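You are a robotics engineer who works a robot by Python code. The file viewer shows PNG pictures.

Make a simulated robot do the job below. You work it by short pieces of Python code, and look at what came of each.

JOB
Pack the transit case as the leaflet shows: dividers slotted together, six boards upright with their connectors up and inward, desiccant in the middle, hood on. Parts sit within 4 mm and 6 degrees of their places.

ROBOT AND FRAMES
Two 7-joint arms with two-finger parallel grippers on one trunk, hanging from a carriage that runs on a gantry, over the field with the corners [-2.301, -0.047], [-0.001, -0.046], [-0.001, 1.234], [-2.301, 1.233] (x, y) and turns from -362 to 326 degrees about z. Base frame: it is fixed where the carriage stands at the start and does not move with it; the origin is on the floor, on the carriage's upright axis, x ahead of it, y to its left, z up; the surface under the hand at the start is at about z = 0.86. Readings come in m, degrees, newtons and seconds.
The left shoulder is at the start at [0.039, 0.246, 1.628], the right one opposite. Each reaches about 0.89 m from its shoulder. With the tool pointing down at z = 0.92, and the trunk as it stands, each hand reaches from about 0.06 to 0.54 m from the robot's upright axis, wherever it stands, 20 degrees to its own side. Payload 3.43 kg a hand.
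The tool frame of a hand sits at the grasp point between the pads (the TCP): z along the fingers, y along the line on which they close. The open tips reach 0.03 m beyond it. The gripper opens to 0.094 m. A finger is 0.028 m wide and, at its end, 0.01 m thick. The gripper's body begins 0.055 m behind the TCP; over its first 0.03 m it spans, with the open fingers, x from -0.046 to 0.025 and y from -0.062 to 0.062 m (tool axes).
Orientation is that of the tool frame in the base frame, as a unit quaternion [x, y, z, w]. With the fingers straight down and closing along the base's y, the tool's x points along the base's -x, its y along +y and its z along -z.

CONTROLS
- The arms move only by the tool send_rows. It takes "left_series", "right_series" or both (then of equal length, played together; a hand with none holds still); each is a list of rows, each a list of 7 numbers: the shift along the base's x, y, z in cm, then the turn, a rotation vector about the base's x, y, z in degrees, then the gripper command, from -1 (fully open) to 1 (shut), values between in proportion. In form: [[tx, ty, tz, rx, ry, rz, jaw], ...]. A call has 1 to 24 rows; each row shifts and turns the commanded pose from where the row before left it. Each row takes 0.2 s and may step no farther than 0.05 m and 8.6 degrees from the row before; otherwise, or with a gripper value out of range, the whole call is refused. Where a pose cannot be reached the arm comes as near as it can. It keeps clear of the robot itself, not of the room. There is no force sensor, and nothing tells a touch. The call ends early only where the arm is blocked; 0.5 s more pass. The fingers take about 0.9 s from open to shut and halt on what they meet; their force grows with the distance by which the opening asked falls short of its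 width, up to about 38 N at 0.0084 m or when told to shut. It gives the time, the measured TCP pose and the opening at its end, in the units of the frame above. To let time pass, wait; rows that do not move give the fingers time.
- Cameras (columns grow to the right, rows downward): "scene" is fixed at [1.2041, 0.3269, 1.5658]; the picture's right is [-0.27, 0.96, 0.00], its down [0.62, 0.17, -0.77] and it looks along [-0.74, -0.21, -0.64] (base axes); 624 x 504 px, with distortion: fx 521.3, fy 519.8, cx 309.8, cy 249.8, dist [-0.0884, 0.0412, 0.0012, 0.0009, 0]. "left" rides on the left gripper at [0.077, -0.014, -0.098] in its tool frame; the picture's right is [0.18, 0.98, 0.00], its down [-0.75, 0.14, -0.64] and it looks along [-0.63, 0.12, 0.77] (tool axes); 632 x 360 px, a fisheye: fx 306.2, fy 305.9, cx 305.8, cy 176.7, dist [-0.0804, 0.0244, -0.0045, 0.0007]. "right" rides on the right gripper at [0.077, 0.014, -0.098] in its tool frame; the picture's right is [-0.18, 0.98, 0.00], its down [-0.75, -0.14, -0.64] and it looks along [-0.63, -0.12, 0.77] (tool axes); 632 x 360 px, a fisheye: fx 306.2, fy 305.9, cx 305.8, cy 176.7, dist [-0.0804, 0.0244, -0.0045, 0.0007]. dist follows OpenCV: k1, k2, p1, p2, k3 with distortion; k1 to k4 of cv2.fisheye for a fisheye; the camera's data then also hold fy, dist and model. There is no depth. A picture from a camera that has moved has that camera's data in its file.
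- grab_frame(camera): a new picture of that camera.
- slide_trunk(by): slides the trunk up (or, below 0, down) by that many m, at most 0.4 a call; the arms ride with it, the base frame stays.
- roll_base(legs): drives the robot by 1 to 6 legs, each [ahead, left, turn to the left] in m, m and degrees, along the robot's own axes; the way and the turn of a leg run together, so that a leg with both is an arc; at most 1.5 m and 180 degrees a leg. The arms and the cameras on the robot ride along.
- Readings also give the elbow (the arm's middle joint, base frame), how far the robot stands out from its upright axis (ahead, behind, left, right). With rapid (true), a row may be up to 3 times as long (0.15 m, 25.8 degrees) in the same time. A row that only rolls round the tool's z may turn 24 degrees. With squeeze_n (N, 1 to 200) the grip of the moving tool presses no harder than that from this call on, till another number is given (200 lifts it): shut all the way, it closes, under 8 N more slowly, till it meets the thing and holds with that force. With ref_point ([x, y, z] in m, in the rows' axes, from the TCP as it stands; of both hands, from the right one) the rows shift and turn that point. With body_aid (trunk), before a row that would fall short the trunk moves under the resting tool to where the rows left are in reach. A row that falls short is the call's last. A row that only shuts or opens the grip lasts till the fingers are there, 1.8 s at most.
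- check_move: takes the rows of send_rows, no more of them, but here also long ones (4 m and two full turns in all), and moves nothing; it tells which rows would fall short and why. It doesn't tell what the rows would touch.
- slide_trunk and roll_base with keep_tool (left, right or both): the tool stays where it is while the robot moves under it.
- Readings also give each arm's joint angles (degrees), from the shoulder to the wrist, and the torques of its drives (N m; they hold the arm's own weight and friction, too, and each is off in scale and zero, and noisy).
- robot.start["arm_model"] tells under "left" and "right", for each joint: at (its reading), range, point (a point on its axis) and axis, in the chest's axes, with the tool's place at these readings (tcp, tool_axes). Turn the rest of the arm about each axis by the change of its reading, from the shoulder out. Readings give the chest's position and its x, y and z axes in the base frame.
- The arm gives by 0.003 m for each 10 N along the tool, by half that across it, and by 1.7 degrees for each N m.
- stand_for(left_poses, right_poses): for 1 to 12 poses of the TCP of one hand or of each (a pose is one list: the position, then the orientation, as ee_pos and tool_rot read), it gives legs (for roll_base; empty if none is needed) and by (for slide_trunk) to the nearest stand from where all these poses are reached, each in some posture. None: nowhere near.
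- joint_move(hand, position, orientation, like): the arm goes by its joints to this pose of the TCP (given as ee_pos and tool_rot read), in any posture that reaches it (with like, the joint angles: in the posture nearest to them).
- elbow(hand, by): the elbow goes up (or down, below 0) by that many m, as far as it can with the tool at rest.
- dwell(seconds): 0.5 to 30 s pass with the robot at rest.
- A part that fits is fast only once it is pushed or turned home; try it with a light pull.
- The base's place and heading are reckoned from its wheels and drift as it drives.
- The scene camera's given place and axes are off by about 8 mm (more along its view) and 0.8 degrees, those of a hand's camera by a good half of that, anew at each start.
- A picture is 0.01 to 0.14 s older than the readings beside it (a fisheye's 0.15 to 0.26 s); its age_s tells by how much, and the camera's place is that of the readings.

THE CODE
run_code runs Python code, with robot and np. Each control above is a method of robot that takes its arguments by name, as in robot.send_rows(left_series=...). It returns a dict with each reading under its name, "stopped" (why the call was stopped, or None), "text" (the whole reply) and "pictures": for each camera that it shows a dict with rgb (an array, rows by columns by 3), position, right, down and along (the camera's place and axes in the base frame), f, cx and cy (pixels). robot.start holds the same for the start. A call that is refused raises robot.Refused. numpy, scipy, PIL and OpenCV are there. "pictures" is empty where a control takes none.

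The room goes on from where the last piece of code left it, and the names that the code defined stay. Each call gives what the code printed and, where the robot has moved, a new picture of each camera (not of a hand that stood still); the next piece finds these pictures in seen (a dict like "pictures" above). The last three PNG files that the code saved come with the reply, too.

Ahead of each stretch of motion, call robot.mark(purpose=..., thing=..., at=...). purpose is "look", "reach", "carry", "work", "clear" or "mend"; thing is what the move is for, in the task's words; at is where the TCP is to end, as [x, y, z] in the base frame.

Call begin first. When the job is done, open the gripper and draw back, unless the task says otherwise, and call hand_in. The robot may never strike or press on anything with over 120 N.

Request:
begin()

```text
The code runs in /workdir/runs/start0.
t: 0.0
left_ee_pos: [0.4594, 0.3637, 1.1447]
left_tool_rot: [-0.001, 1.0, 0.0, 0.001]
left_finger_gap: 0.0941
left_joint angles: [7.1, 3.3, 12.4, 93.1, 9.1, -100.9, -21.7]
left_joint torques: [11.54, 2.67, 0.6, 8.44, 0.0, -0.13, -0.09]
left_elbow: [0.1113, 0.2722, 1.2976]
right_ee_pos: [0.5512, -0.1387, 1.2189]
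right_tool_rot: [0.0, 1.0, 0.0, -0.001]
right_finger_gap: 0.0939
right_joint angles: [24.0, -6.0, -8.1, 82.4, -7.2, -107.1, 16.8]
right_joint torques: [17.19, -2.37, 0.38, 7.31, -0.13, -0.01, -0.01]
right_elbow: [0.202, -0.2073, 1.3319]
trunk travel left (down, up): [-0.781, 0.0]
robot x, y, heading: [-0.0009, -0.0003, 0.1]
stands out: [0.601, 0.094, 0.425, 0.309]
chest position: [-0.001, -0.0001, 1.6275]
chest axes: [[1.0, 0.0, 0.0], [0.0, 1.0, 0.0], [0.0, 0.0, 1.0]]
at 0 s; pictures: scene, right, left
```

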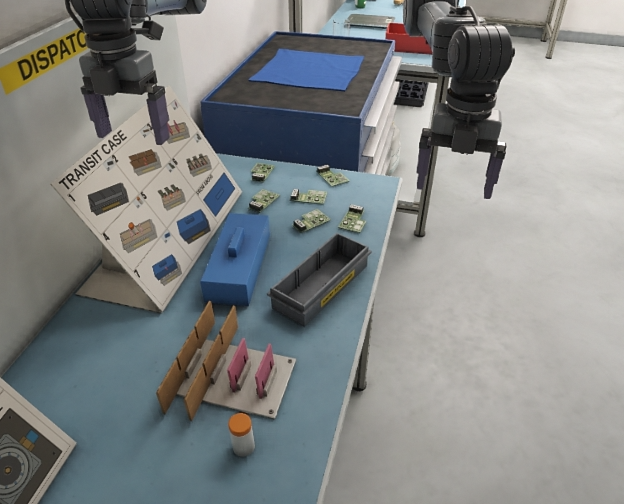

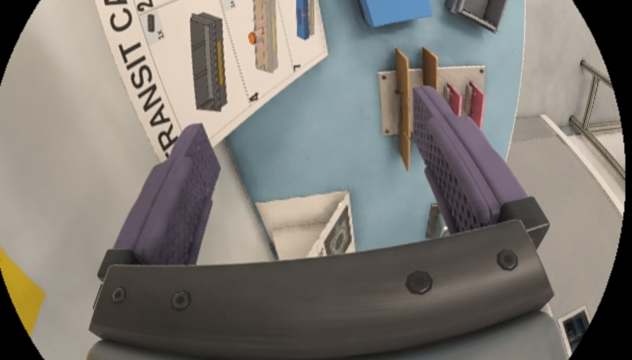

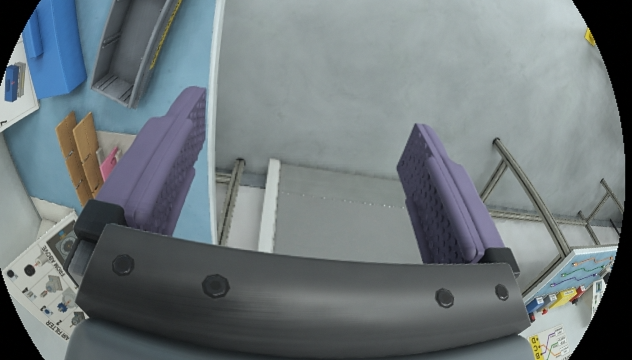

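```python
import cv2, os
from PIL import Image
print(robot.start.keys())
print(robot.start['text'])
for k,p in robot.start['pictures'].items():
    print(k,{a:(b if a!='rgb' else b.shape) for a,b in p.items()})
print(robot.start['arm_model'])
def crop(img,x0,y0,x1,y1,s,name):
    c=cv2.resize(img[y0:y1,x0:x1],None,fx=s,fy=s,interpolation=cv2.INTER_CUBIC)
    Image.fromarray(c).save(name)
S=robot.start['pictures']['scene']['rgb']
crop(S,40,80,260,320,5,'a.png')
crop(S,190,150,390,340,5,'b.png')
crop(S,140,280,320,470,5,'c.png')
print(os.listdir('.'))
```

```text
dict_keys(['stopped', 'text', 't', 'left_ee_pos', 'left_tool_rot', 'left_finger_gap', 'left_joint angles', 'left_joint torques', 'left_elbow', 'right_ee_pos', 'right_tool_rot', 'right_finger_gap', 'right_joint angles', 'right_joint torques', 'right_elbow', 'trunk travel left (down, up)', 'robot x, y, heading', 'stands out', 'chest position', 'chest axes', 'pictures', 'arm_model'])
t: 0.0
left_ee_pos: [0.4594, 0.3637, 1.1447]
left_tool_rot: [-0.001, 1.0, 0.0, 0.001]
left_finger_gap: 0.0941
left_joint angles: [7.1, 3.3, 12.4, 93.1, 9.1, -100.9, -21.7]
left_joint torques: [11.54, 2.67, 0.6, 8.44, 0.0, -0.13, -0.09]
left_elbow: [0.1113, 0.2722, 1.2976]
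right_ee_pos: [0.5512, -0.1387, 1.2189]
right_tool_rot: [0.0, 1.0, 0.0, -0.001]
right_finger_gap: 0.0939
right_joint angles: [24.0, -6.0, -8.1, 82.4, -7.2, -107.1, 16.8]
right_joint torques: [17.19, -2.37, 0.38, 7.31, -0.13, -0.01, -0.01]
right_elbow: [0.202, -0.2073, 1.3319]
trunk travel left (down, up): [-0.781, 0.0]
robot x, y, heading: [-0.0009, -0.0003, 0.1]
stands out: [0.601, 0.094, 0.425, 0.309]
chest position: [-0.001, -0.0001, 1.6275]
chest axes: [[1.0, 0.0, 0.0], [0.0, 1.0, 0.0], [0.0, 0.0, 1.0]]
scene {'position': array([1.2041, 0.3269, 1.5658]), 'right': array([-0.267 ,  0.9637,  0.    ]), 'down': array([ 0.6159,  0.1706, -0.7691]), 'along': array([-0.7412, -0.2053, -0.6391]), 'f': 521.3, 'cx': 309.8, 'cy': 249.8, 'fy': 519.8, 'dist': array([-0.0884,  0.0412,  0.0012,  0.0009,  0.    ]), 'model': 'radial', 'age_s': 0.046, 'rgb': (504, 624, 3)}
right {'position': array([ 0.475 , -0.1252,  1.3165]), 'right': array([1.850e-01, 9.827e-01, 9.000e-04]), 'down': array([ 0.7531, -0.1423,  0.6424]), 'along': array([ 0.6314, -0.1182, -0.7664]), 'f': 306.2, 'cx': 305.8, 'cy': 176.7, 'fy': 305.9, 'dist': array([-0.0804,  0.0244, -0.0045,  0.0007]), 'model': 'fisheye', 'age_s': 0.236, 'rgb': (360, 632, 3)}
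left {'position': array([0.3841, 0.3486, 1.2425]), 'right': array([-1.835e-01,  9.830e-01,  2.000e-04]), 'down': array([0.7535, 0.1405, 0.6422]), 'along': array([ 0.6312,  0.118 , -0.7665]), 'f': 306.2, 'cx': 305.8, 'cy': 176.7, 'fy': 305.9, 'dist': array([-0.0804,  0.0244, -0.0045,  0.0007]), 'model': 'fisheye', 'age_s': 0.21, 'rgb': (360, 632, 3)}
{'left': {'at': [7.13, 3.35, 12.39, 93.09, 9.12, -100.91, -21.67], 'range': [[-66.0, 170.0], [-23.0, 147.0], [-147.0, 147.0], [2.0, 144.0], [-84.0, 84.0], [-115.0, 115.0], [-172.0, 172.0]], 'point': [[0.04, 0.1732, 0.0], [0.04, 0.2462, 0.0], [0.0526, 0.2521, -0.1007], [0.1122, 0.2727, -0.3314], [0.3893, 0.3345, -0.3092], [0.4606, 0.3628, -0.2945], [0.4606, 0.3628, -0.3495]], 'axis': [[0.0, -1.0, 0.0], [0.9923, 0.0, 0.1241], [-0.1239, -0.0584, 0.9906], [0.22, -0.975, -0.03], [-0.1758, -0.0699, 0.9819], [0.3693, -0.9293, 0.0], [0.0, 0.0, 1.0]], 'slides': [False, False, False, False, False, False, False], 'tcp': [0.4606, 0.3628, -0.4845], 'tool_axes': [[-1.0, 0.0, 0.0], [0.0, 1.0, 0.0], [0.0, 0.0, -1.0]]}, 'right': {'at': [23.96, -5.99, -8.12, 82.41, -7.23, -107.1, 16.76], 'range': [[-66.0, 170.0], [-23.0, 147.0], [-147.0, 147.0], [2.0, 144.0], [-84.0, 84.0], [-115.0, 115.0], [-172.0, 172.0]], 'point': [[0.04, -0.1732, 0.0], [0.04, -0.2462, 0.0], [0.0811, -0.2356, -0.0924], [0.2049, -0.2065, -0.2949], [0.481, -0.1605, -0.2422], [0.5525, -0.139, -0.2192], [0.5525, -0.139, -0.2742]], 'axis': [[0.0, -1.0, 0.0], [-0.9138, 0.0, -0.4061], [0.4039, 0.1043, -0.9088], [0.171, -0.9846, -0.037], [0.2817, 0.0848, -0.9557], [0.2884, -0.9575, 0.0], [0.0001, 0.0, -1.0]], 'slides': [False, False, False, False, False, False, False], 'tcp': [0.5525, -0.139, -0.4092], 'tool_axes': [[-1.0, 0.0, -0.0001], [0.0, 1.0, 0.0], [0.0001, 0.0, -1.0]]}}
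['now.json', '.link', '.new', 'a.png', '.mark', 'c.png', '.shown', 'printed.txt', 'pics', 'b.png']
at 0 s; pictures: a.png, b.png, c.png
```

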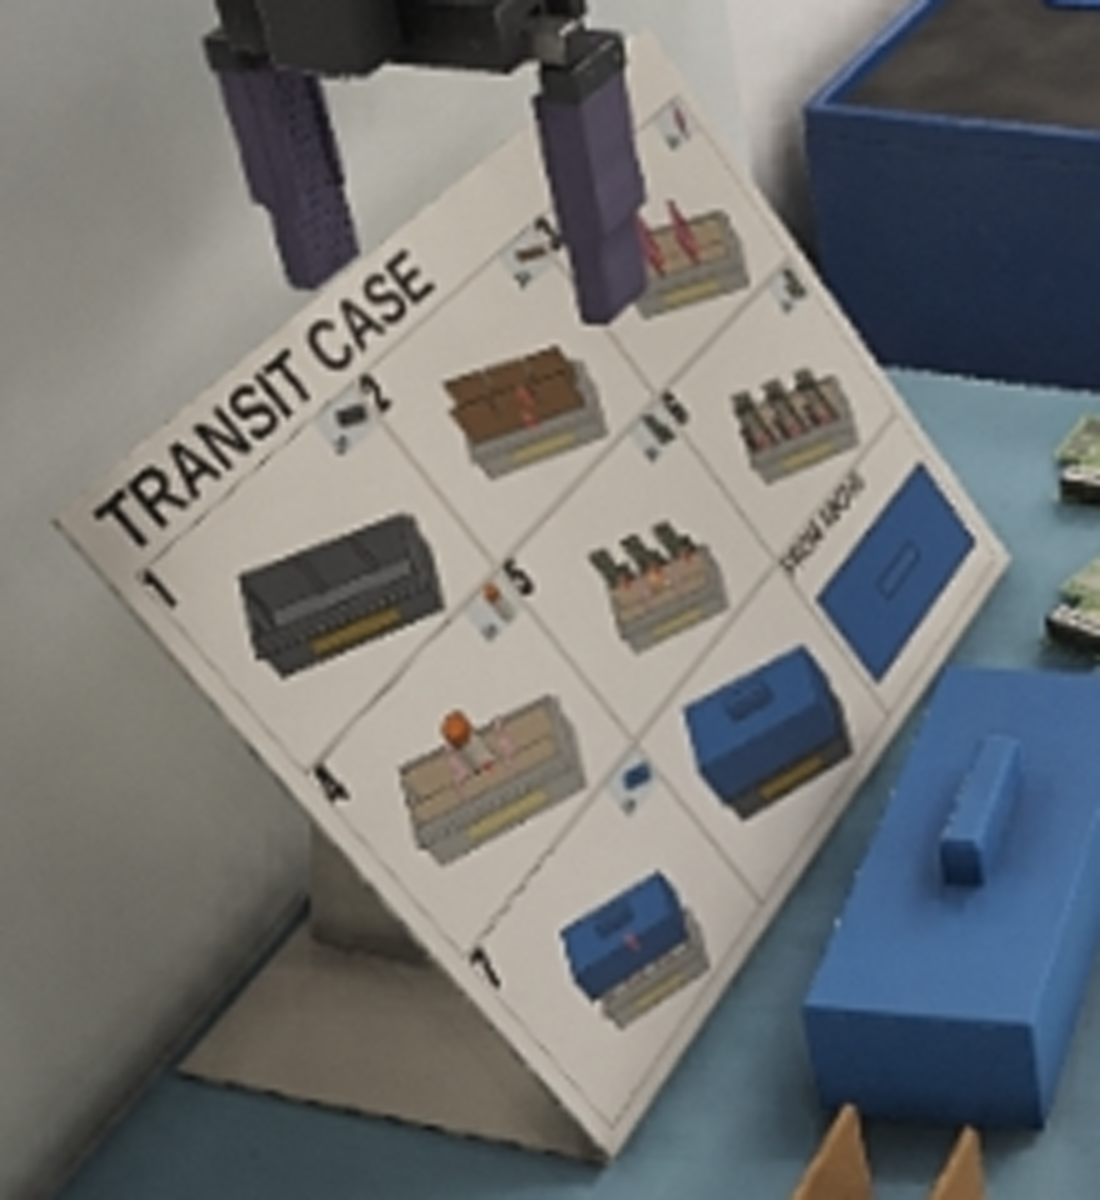

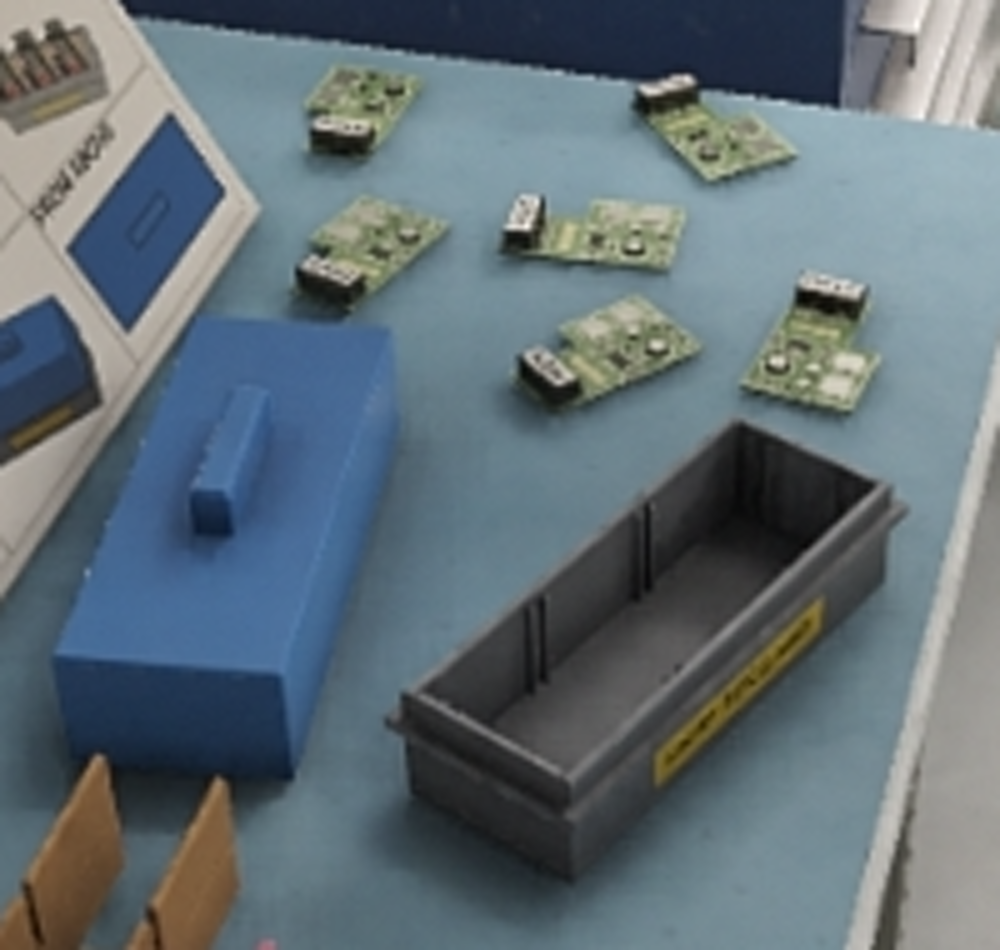

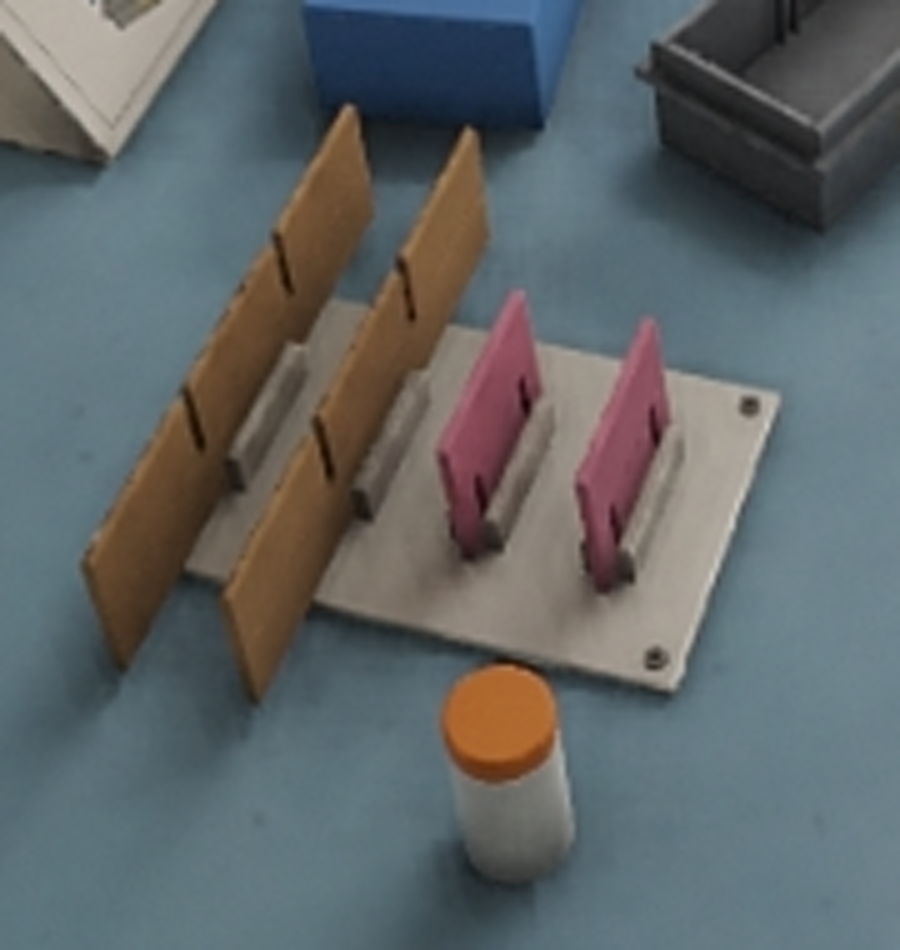

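```python
lib = r'''
import numpy as np, cv2, pickle
from PIL import Image
from scipy.spatial.transform import Rotation as Rot
from scipy.optimize import least_squares
def Kof(p): return np.array([[p['f'],0,p['cx']],[0,p.get('fy',p['f']),p['cy']],[0,0,1.]])
def Rof(p): return np.array([p['right'],p['down'],p['along']],float)  # rows: world->cam
def rays(p,uv):
    uv=np.asarray(uv,float).reshape(-1,1,2)
    if p['model']=='fisheye': n=cv2.fisheye.undistortPoints(uv,Kof(p),np.array(p['dist'],float))
    else: n=cv2.undistortPoints(uv,Kof(p),np.array(p['dist'],float))
    n=n.reshape(-1,2); d=np.c_[n,np.ones(len(n))]@Rof(p)
    return d/np.linalg.norm(d,axis=1,keepdims=True)
def onz(p,uv,z):
    d=rays(p,uv); o=np.array(p['position'])
    t=(np.asarray(z)-o[2])/d[:,2]
    return o+d*t[:,None]
def proj(p,X):
    X=np.asarray(X,float).reshape(-1,3); c=(X-np.array(p['position']))@Rof(p).T
    D=p['dist']
    if p['model']=='fisheye':
        r=np.hypot(c[:,0],c[:,1])+1e-12; th=np.arctan2(r,c[:,2])
        td=th*(1+D[0]*th**2+D[1]*th**4+D[2]*th**6+D[3]*th**8)
        x=c[:,0]/r*td; y=c[:,1]/r*td
    else:
        a=c[:,0]/c[:,2]; b=c[:,1]/c[:,2]; r2=a*a+b*b
        k=1+D[0]*r2+D[1]*r2**2+D[4]*r2**3
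        x=a*k+2*D[2]*a*b+D[3]*(r2+2*a*a); y=b*k+D[2]*(r2+2*b*b)+2*D[3]*a*b
    return np.c_[p['f']*x+p['cx'],p['fy']*y+p['cy']]
def tri(obs):
    A=np.zeros((3,3)); b=np.zeros(3)
    for p,uv in obs:
        d=rays(p,uv)[0]; M=np.eye(3)-np.outer(d,d); A+=M; b+=M@np.array(p['position'])
    X=np.linalg.solve(A,b)
    return X,[np.round(proj(p,X)[0]-np.array(uv),1) for p,uv in obs]
def crop(img,x0,y0,x1,y1,s,name=None,grid=10,gain=1.0,gamma=1.0,pts=None,lines=None):
    im=np.clip((np.clip(img.astype(float)*gain,0,255)/255)**gamma*255,0,255).astype(np.uint8)
    c=cv2.resize(im[y0:y1,x0:x1],None,fx=s,fy=s,interpolation=cv2.INTER_CUBIC)
    c=np.ascontiguousarray(c)
    f=lambda u,v:((u-x0+.5)*s-.5,(v-y0+.5)*s-.5)
    if grid:
        for u in range(-(-x0//grid)*grid,x1,grid):
            x=int(round(f(u,0)[0])); cv2.line(c,(x,0),(x,8),(255,255,0),1); cv2.putText(c,str(u),(x-12,20),0,0.38,(255,255,0),1,cv2.LINE_AA)
        for v in range(-(-y0//grid)*grid,y1,grid):
            y=int(round(f(0,v)[1])); cv2.line(c,(0,y),(8,y),(255,255,0),1); cv2.putText(c,str(v),(10,y+4),0,0.38,(255,255,0),1,cv2.LINE_AA)
    if pts is not None:
        for u,v in pts:
            x,y=f(u,v); cv2.circle(c,(int(x*16),int(y*16)),32,(255,0,0),-1,cv2.LINE_AA,4)
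    if lines is not None:
        for L in lines:
            P=np.array([f(u,v) for u,v in L]); cv2.polylines(c,[(P*16).astype(np.int32)],False,(0,255,0),1,cv2.LINE_AA,4)
    if name: Image.fromarray(c).save(name)
    return c
def uncrop(x0,y0,s,pts):
    P=np.asarray(pts,float).reshape(-1,2); return (P+.5)/s-.5+[x0,y0]
def ortho(p,x0,x1,y0,y1,z,res,name=None,gain=1.0,gamma=1.0,step=0.02):
    # picture: right = +y, down = +x
    xs=np.arange(x0,x1,res); ys=np.arange(y0,y1,res)
    Y,X=np.meshgrid(ys,xs); uv=proj(p,np.c_[X.ravel(),Y.ravel(),np.full(X.size,z)]).astype(np.float32)
    im=np.clip((np.clip(p['rgb'].astype(float)*gain,0,255)/255)**gamma*255,0,255).astype(np.uint8)
    c=cv2.remap(im,uv[:,0].reshape(X.shape),uv[:,1].reshape(X.shape),cv2.INTER_CUBIC)
    if step:
        for y in np.arange(np.ceil(y0/step)*step,y1,step):
            u=int(round((y-y0)/res)); cv2.line(c,(u,0),(u,8),(255,255,0),1); cv2.putText(c,'%d'%round(y*1000),(u-12,20),0,0.38,(255,255,0),1,cv2.LINE_AA)
        for x in np.arange(np.ceil(x0/step)*step,x1,step):
            v=int(round((x-x0)/res)); cv2.line(c,(0,v),(8,v),(255,255,0),1); cv2.putText(c,'%d'%round(x*1000),(10,v+4),0,0.38,(255,255,0),1,cv2.LINE_AA)
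    if name: Image.fromarray(c).save(name)
    return c
'''
open('lib.py','w').write(lib); exec(lib)
def avg(cam,n=6):
    fr=[robot.grab_frame(camera=cam) for i in range(n)]
    p=dict(fr[-1]['pictures'][cam]); p['rgb']=np.clip(np.mean([f['pictures'][cam]['rgb'].astype(float) for f in fr],0)+.5,0,255).astype(np.uint8)
    return p,fr
P0={}
for c in ['scene','right','left']:
    P0[c],fr=avg(c,6)
    print(c,np.std(fr[0]['pictures'][c]['rgb'].astype(float)-fr[1]['pictures'][c]['rgb']),fr[-1].get('t'))
print(fr[-1].keys())
ortho(P0['scene'],-0.1,0.9,-0.35,0.35,0.86,0.0008,'a.png',step=0.05)
crop(P0['right']['rgb'],100,0,360,190,5,'b.png')
crop(P0['right']['rgb'],340,0,540,190,5,'c.png')
```

```text
scene 1.0809712056809941 None
right 2.545839195107888 None
left 3.9729789591498794 None
dict_keys(['stopped', 'text', 'taken', 'pictures'])
at 0 s; pictures: a.png, b.png, c.png
```

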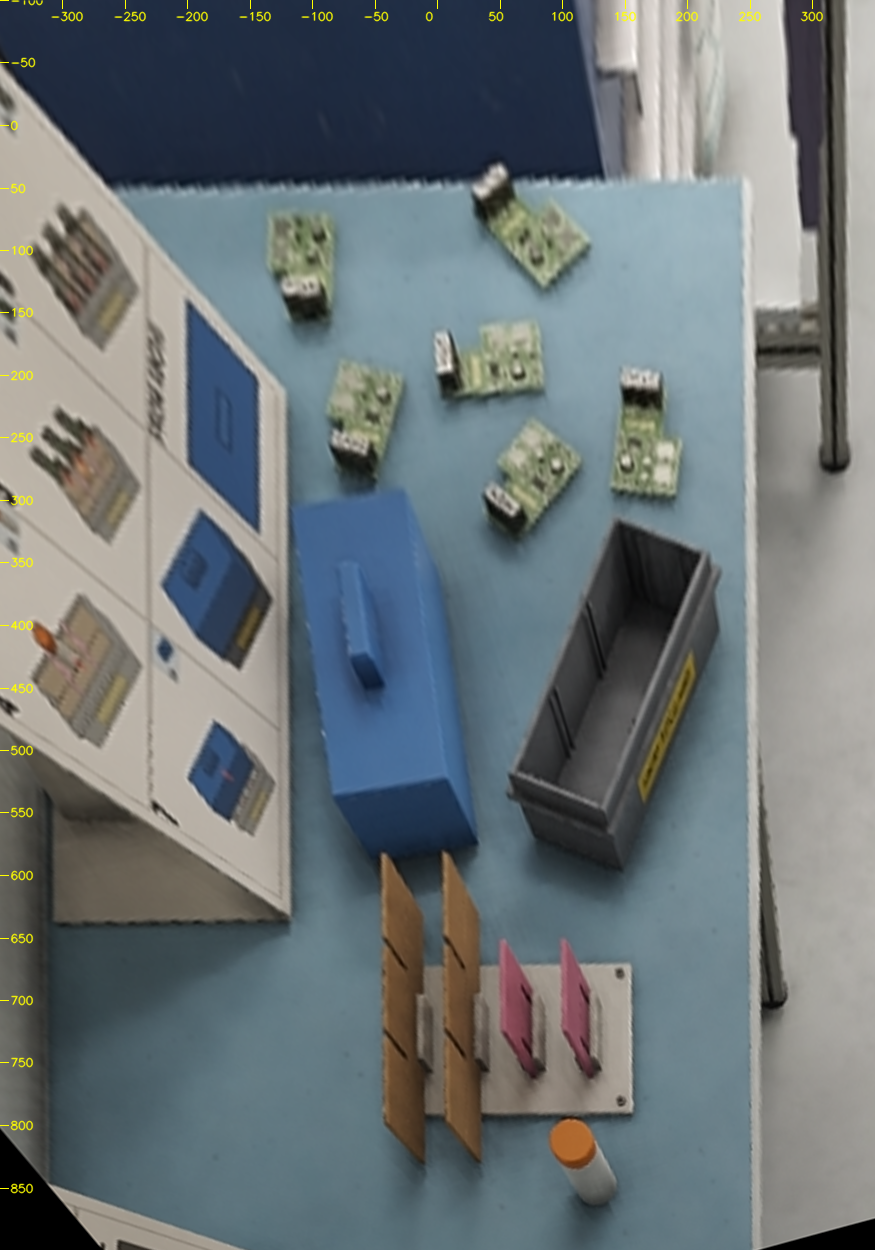

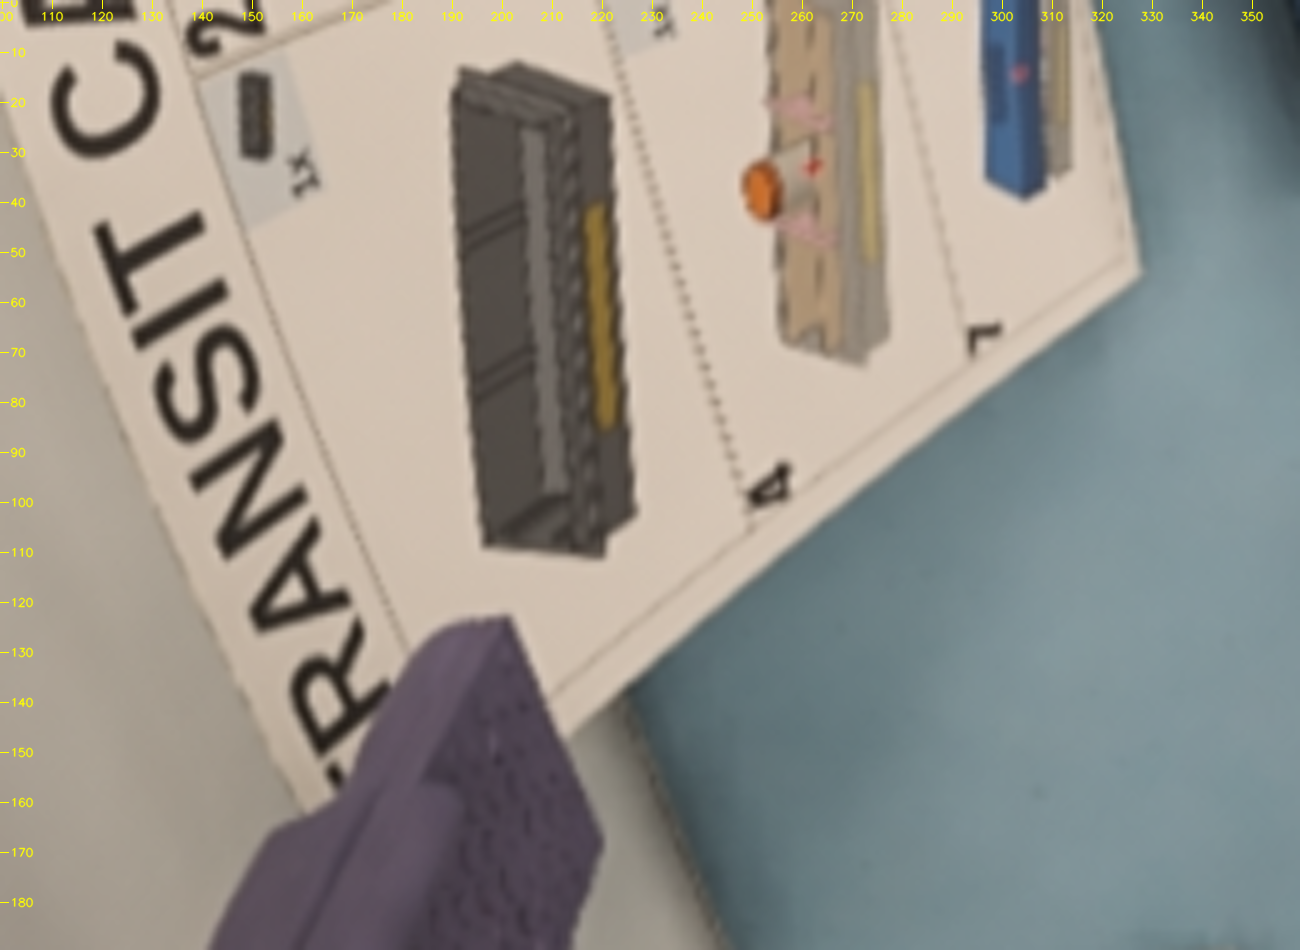

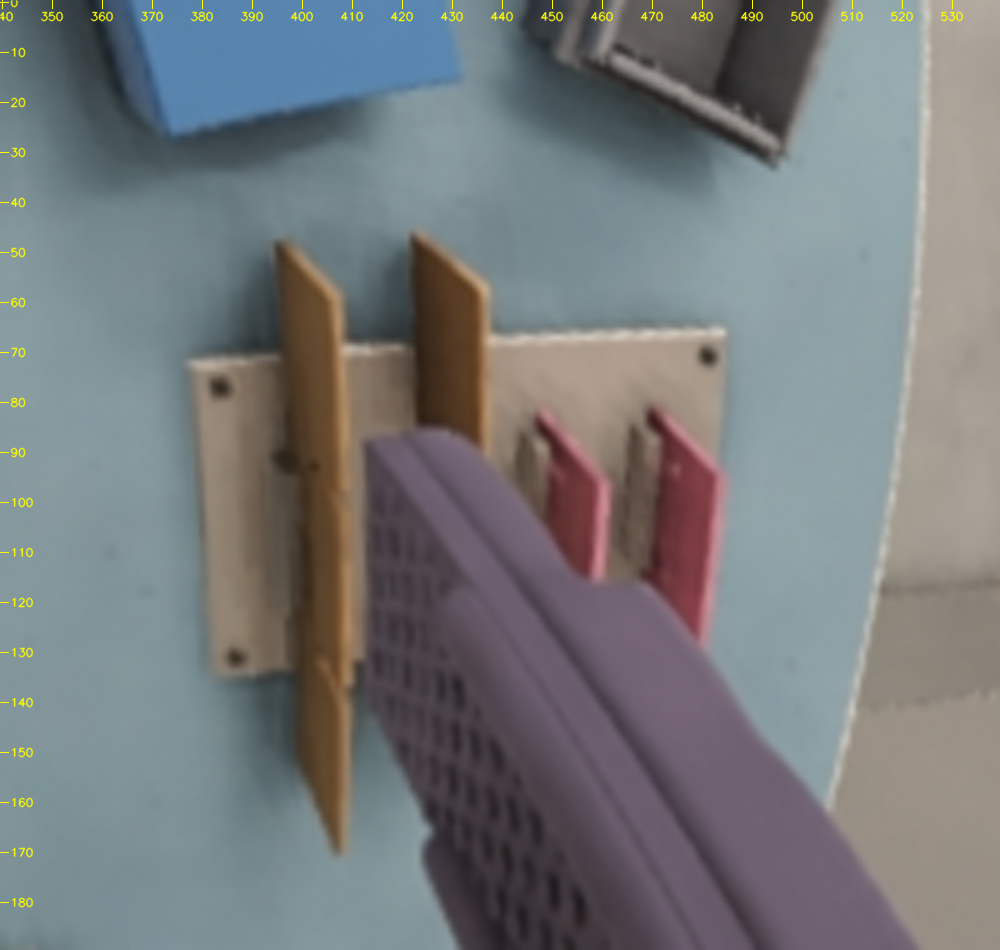

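```python
crop(P0['left']['rgb'],0,0,220,230,5,'a.png')
crop(P0['scene']['rgb'],145,290,305,465,7,'b.png')
crop(P0['scene']['rgb'],190,200,380,335,7,'c.png')
```

```text
at 0 s; pictures: a.png, b.png, c.png
```

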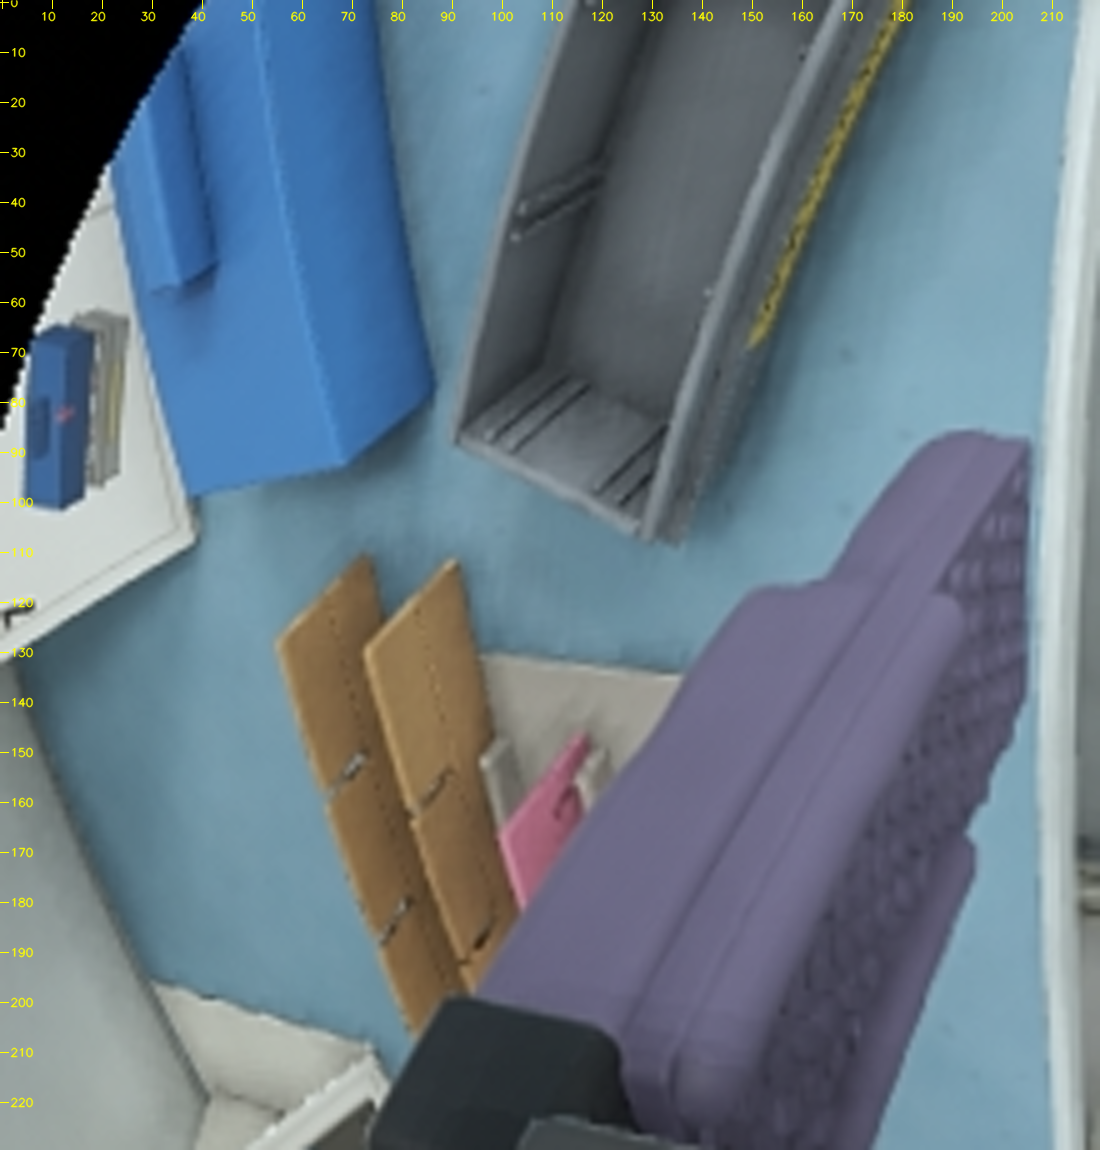

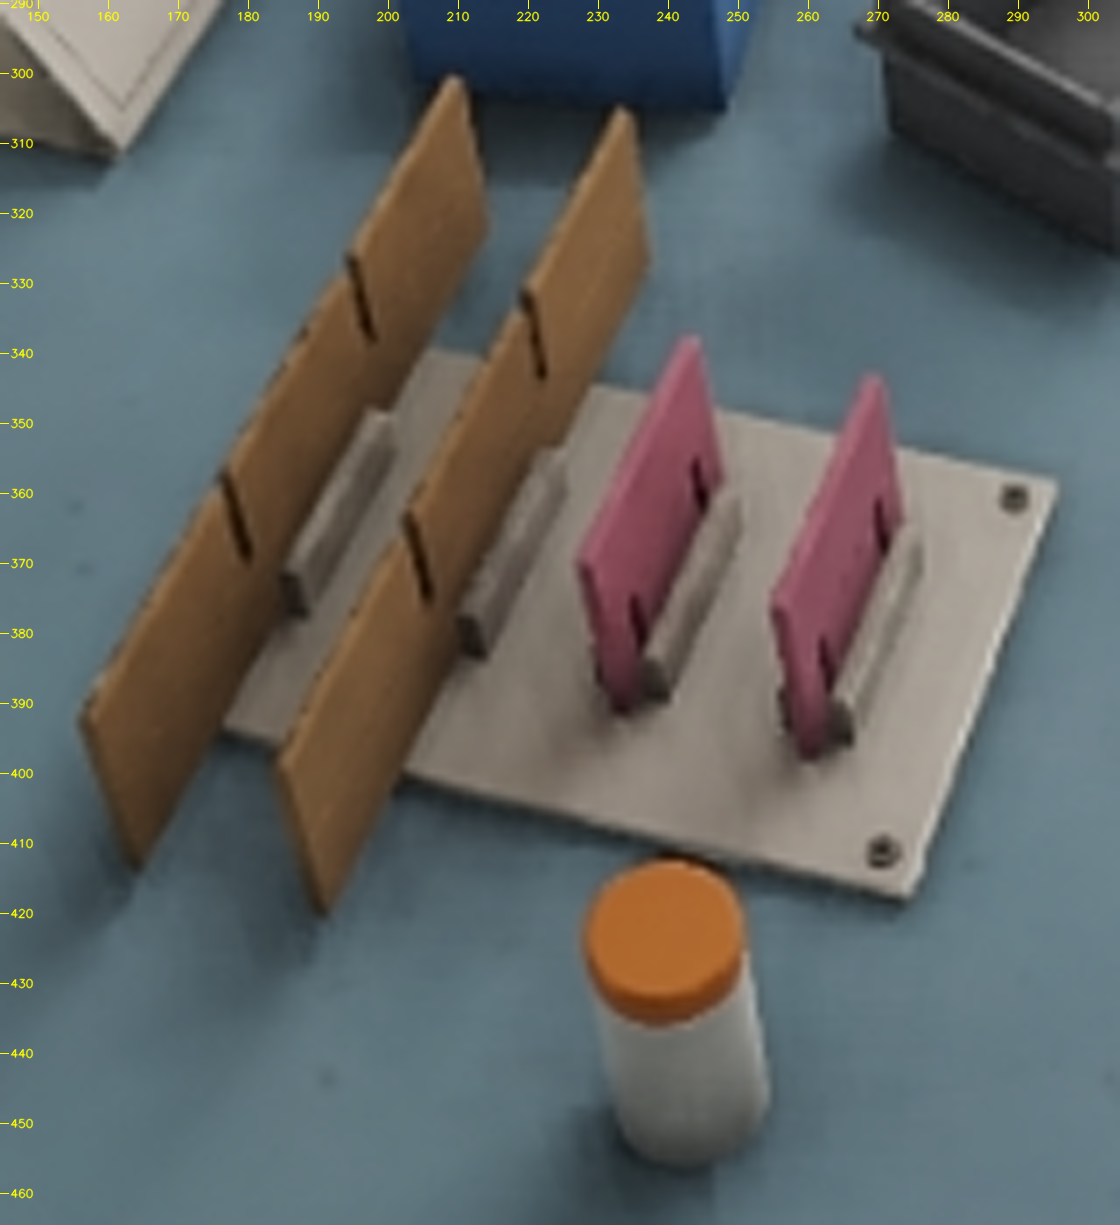

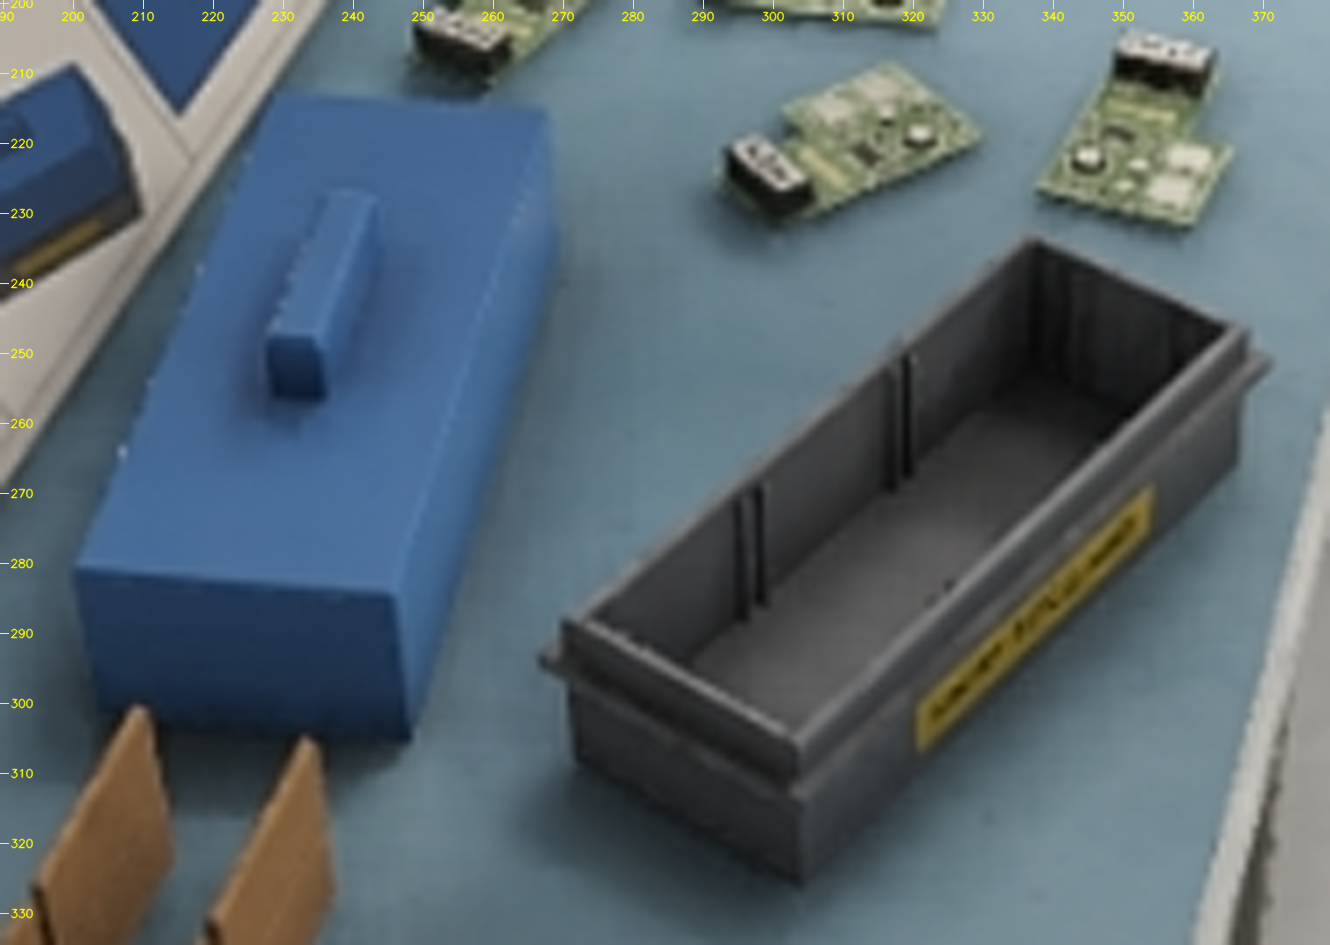

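```python
Sb=lambda *a: uncrop(145,290,7,a)[0]
Sc=lambda *a: uncrop(190,200,7,a)[0]
La=lambda *a: uncrop(0,0,5,a)[0]
Rc=lambda *a: uncrop(340,0,5,a)[0]
Rb=lambda *a: uncrop(100,0,5,a)[0]
s,r,l=P0['scene'],P0['right'],P0['left']
F0={
'screw_near_front':[('scene',Sb(1014,497)),('right',Rc(708,356))],
'plate_near_front':[('scene',Sb(1058,484)),('right',Rc(726,328))],
'leaflet_corner':[('scene',Sb(120,155)),('right',Rb(1141,272)),('left',La(197,541))],
'hood_top_a':[('scene',Sc(75,568)),('right',Rc(172,137)),('left',La(190,497))],
'hood_top_b':[('scene',Sc(394,595)),('right',Rc(461,75)),('left',La(340,466))],
'hood_bot_b':[('scene',Sc(412,741)),('left',La(436,392))],
'case_top_a':[('scene',Sc(563,622)),('right',Rc(585,56)),('left',La(454,441))],
'case_top_b':[('scene',Sc(799,749)),('right',Rc(780,158)),('left',La(650,541))],
'L1_top_near':[('scene',Sb(455,77)),('right',Rc(338,296)),('left',La(279,644))],
'L2_top_near':[('scene',Sb(622,108)),('right',Rc(484,288)),('left',La(368,652))],
'L1_top_far':[('scene',Sb(86,720)),('right',Rc(341,853))],
'C1_top_near':[('scene',Sb(690,338)),('right',Rc(604,480)),('left',La(500,835))],
'C2_top_near':[('scene',Sb(872,376)),('right',Rc(722,472))],
}
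for k,o in F0.items():
    X,e=tri([(P0[c],uv) for c,uv in o]); print(k,np.round(X,4),e)
```

```text
screw_near_front [0.6717 0.15   0.8586] [array([ 3.7, -1.7]), array([-2.9,  1.8])]
plate_near_front [0.6621 0.1588 0.8557] [array([ 4., -2.]), array([-3.2,  1.9])]
leaflet_corner [ 0.6202 -0.1237  0.8593] [array([ 0.8, -5.4]), array([-3.9,  3.3]), array([ 4.9, -0.4])]
hood_top_a [ 0.5716 -0.0569  0.9124] [array([ 1.5, -5.4]), array([-5.,  3.]), array([4.9, 0.1])]
hood_top_b [0.5583 0.0287 0.9132] [array([ 1.4, -5.8]), array([-4.9,  3.4]), array([ 5.3, -0.2])]
hood_bot_b [0.5618 0.0217 0.8523] [array([-2.8, -2.9]), array([4., 0.])]
case_top_a [0.5526 0.0732 0.907 ] [array([ 1.4, -4.9]), array([-4.3,  2.7]), array([ 4.3, -0. ])]
case_top_b [0.5819 0.1448 0.9079] [array([ 0.8, -4.9]), array([-4. ,  1.8]), array([4.8, 0.6])]
L1_top_near [ 0.6215 -0.0154  0.9199] [array([ 1.3, -5.7]), array([-4.8,  3.2]), array([ 5.1, -0.2])]
L2_top_near [0.6213 0.03   0.9203] [array([ 1.4, -5.5]), array([-4.8,  2.7]), array([4.8, 0.1])]
L1_top_far [ 0.8277 -0.01    0.9137] [array([ 2.3, -0.2]), array([-1.4,  1.1])]
C1_top_near [0.6877 0.0726 0.9211] [array([ 1. , -5.8]), array([-4.4,  2.7]), array([ 5.1, -0. ])]
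C2_top_near [0.6896 0.1235 0.916 ] [array([ 4.3, -1.8]), array([-3.5,  2.1])]
at 0 s; pictures: none, as the robot has not moved
```

```python
lib2 = r'''
AM=robot.start['arm_model']
def rotm(ax,a):
    x,y,z=ax; c,s=np.cos(a),np.sin(a); C=1-c
    return np.array([[c+x*x*C,x*y*C-z*s,x*z*C+y*s],[y*x*C+z*s,c+y*y*C,y*z*C-x*s],[z*x*C-y*s,z*y*C+x*s,c+z*z*C]])
def Rz(d): return rotm((0,0,1),np.radians(d))
_AX={h:[np.array(a)/np.linalg.norm(a) for a in AM[h]['axis']] for h in AM}
_PT={h:np.array(AM[h]['point']) for h in AM}
def fk(h,q,chest=(0,0,1.6275),head=0,full=False):
    m=AM[h]; R=Rz(head); t=np.array(chest,float); pts=[]; axs=[]
    for i in range(7):
        p=_PT[h][i]; pts.append(R@p+t); axs.append(R@_AX[h][i])
        Ri=rotm(_AX[h][i],np.radians(q[i]-m['at'][i]))
        t=t+R@(p-Ri@p); R=R@Ri
    P=R@np.array(m['tcp'])+t; T=R@np.array(m['tool_axes']).T
    return (P,T,np.array(pts),np.array(axs)) if full else (P,T)
def ik(h,P,T,q0,chest=(0,0,1.6275),head=0,it=60,mar=3):
    rg=np.array(AM[h]['range']); lo=rg[:,0]+mar; hi=rg[:,1]-mar; q=np.clip(np.array(q0,float),lo,hi)
    for k in range(it):
        p,t,pts,axs=fk(h,q,chest,head,True)
        e=np.r_[P-p,0.2*Rot.from_matrix(T@t.T).as_rotvec()]
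        if np.linalg.norm(e)<2e-4: break
        J=np.vstack([np.cross(axs,p-pts).T,0.2*axs.T])
        free=np.ones(7,bool)
        for _ in range(3):
            Jf=J*free; dq=Jf.T@np.linalg.solve(Jf@Jf.T+2e-4*np.eye(6),e)
            bad=free&(((q<=lo+1e-6)&(dq<0))|((q>=hi-1e-6)&(dq>0)))
            if not bad.any(): break
            free&=~bad
        n=np.abs(dq).max(); dq*=min(1,0.3/max(n,1e-9))
        q=np.clip(q+np.degrees(dq),lo,hi)
    return q,np.linalg.norm(e)
def down(yaw,tilt=0):
    # tool down, camera side (tool +x) toward heading yaw+180; tilt>0 swings the fingers toward heading yaw
    return Rz(yaw)@rotm((0,1,0),-np.radians(tilt))@np.diag([-1.,1,-1])
def quat(T): return Rot.from_matrix(T).as_quat()
'''
open('lib2.py','w').write(lib2); exec(lib2)
st=robot.start
print(fk('left',st['left_joint angles']))
for h in AM:
    p=_PT[h]; print(h,np.linalg.norm(np.diff(p,axis=0),axis=1))
pose=lambda P,T: list(map(float,P))+list(map(float,quat(T)))
for nm,ps in {'div':[pose([0.725,-0.012,0.92],down(0)),pose([0.725,0.125,0.92],down(0)),pose([0.47,0.16,0.93],down(-22))],
              'des':[pose([0.845,0.125,0.92],down(0)),pose([0.47,0.16,0.93],down(-22))]}.items():
    for h in ['left','right']:
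        print(nm,h,robot.stand_for(**{h+'_poses':ps})['text'])
```

```text
(array([0.46040638, 0.36239978, 1.14274351]), array([[-9.99999654e-01,  8.06595001e-04, -2.05460490e-04],
       [ 8.06743427e-04,  9.99999413e-01, -7.23353420e-04],
       [ 2.04876917e-04, -7.23518924e-04, -9.99999717e-01]]))
left [0.073      0.10165658 0.23916315 0.28477445 0.07810679 0.055     ]
right [0.073      0.1016825  0.23912235 0.28482363 0.0781249  0.055     ]
div left legs: [[0.0, 0.0, -60.0]]
by: -0.3
div right legs: [[0.0, 0.0, 60.0]]
by: -0.4
des left legs: [[0.0, 0.0, -60.0]]
by: -0.4
des right legs: [[0.0, 0.075, 0.0], [0.0, 0.0, 60.0]]
by: -0.4
at 0 s; pictures: scene
```

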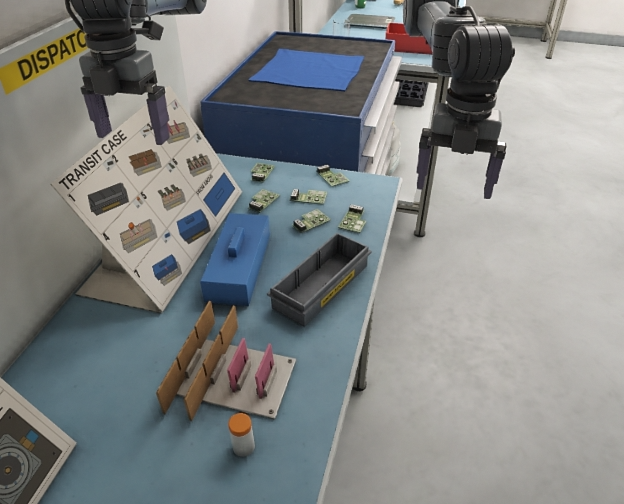

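```python
def onplane(p,uv,ax,val):
    d=rays(p,uv); o=np.array(p['position']); t=(val-o[ax])/d[:,ax]; return o+d*t[:,None]
np.set_printoptions(precision=4,suppress=True,linewidth=160)
for x in [0.04,0.0,-0.1]:
    A=onplane(s,[(201,100),(363,122)],0,x); print(x,A,onz(s,[(275,32),(394,42)],A[:,2].mean()))
print('panel',onplane(s,[(178,20),(186,95),(0,70),(0,0)],1,-0.315))
print('leaflet top', onplane(s,[(51,184)],0,0.63), onplane(s,[(168,86)],0,0.21))
print('trunk axis px',proj(s,[[0,0,z] for z in (1.0,1.1,1.2,1.3,1.4)]))
crop(s['rgb'],380,0,540,210,5,'a.png',gamma=0.6)
crop(s['rgb'],60,0,220,160,6,'b.png',gamma=0.6)
crop(s['rgb'],235,155,375,240,9,'c.png')
```

```text
0.04 [[ 0.04   -0.2908  1.0074]
 [ 0.04    0.1391  0.9987]] [[-0.5769 -0.294   1.0031]
 [-0.5809  0.1259  1.0031]]
0.0 [[ 0.     -0.3121  0.9882]
 [ 0.      0.1326  0.9792]] [[-0.6381 -0.3153  0.9837]
 [-0.6422  0.1189  0.9837]]
-0.1 [[-0.1    -0.3651  0.9403]
 [-0.1     0.1165  0.9305]] [[-0.7911 -0.3687  0.9354]
 [-0.7956  0.1017  0.9354]]
panel [[ 0.0569 -0.315   1.2147]
 [ 0.0712 -0.315   1.0317]
 [ 0.6095 -0.315   1.2956]
 [ 0.5655 -0.315   1.3834]]
leaflet top [[ 0.63   -0.2737  1.1142]] [[ 0.21   -0.2783  1.1143]]
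trunk axis px [[312.3666 108.3455]
 [312.5067  70.3246]
 [312.6647  28.7685]
 [312.8444 -16.7773]
 [313.0516 -66.9209]]
at 0 s; pictures: a.png, b.png, c.png
```

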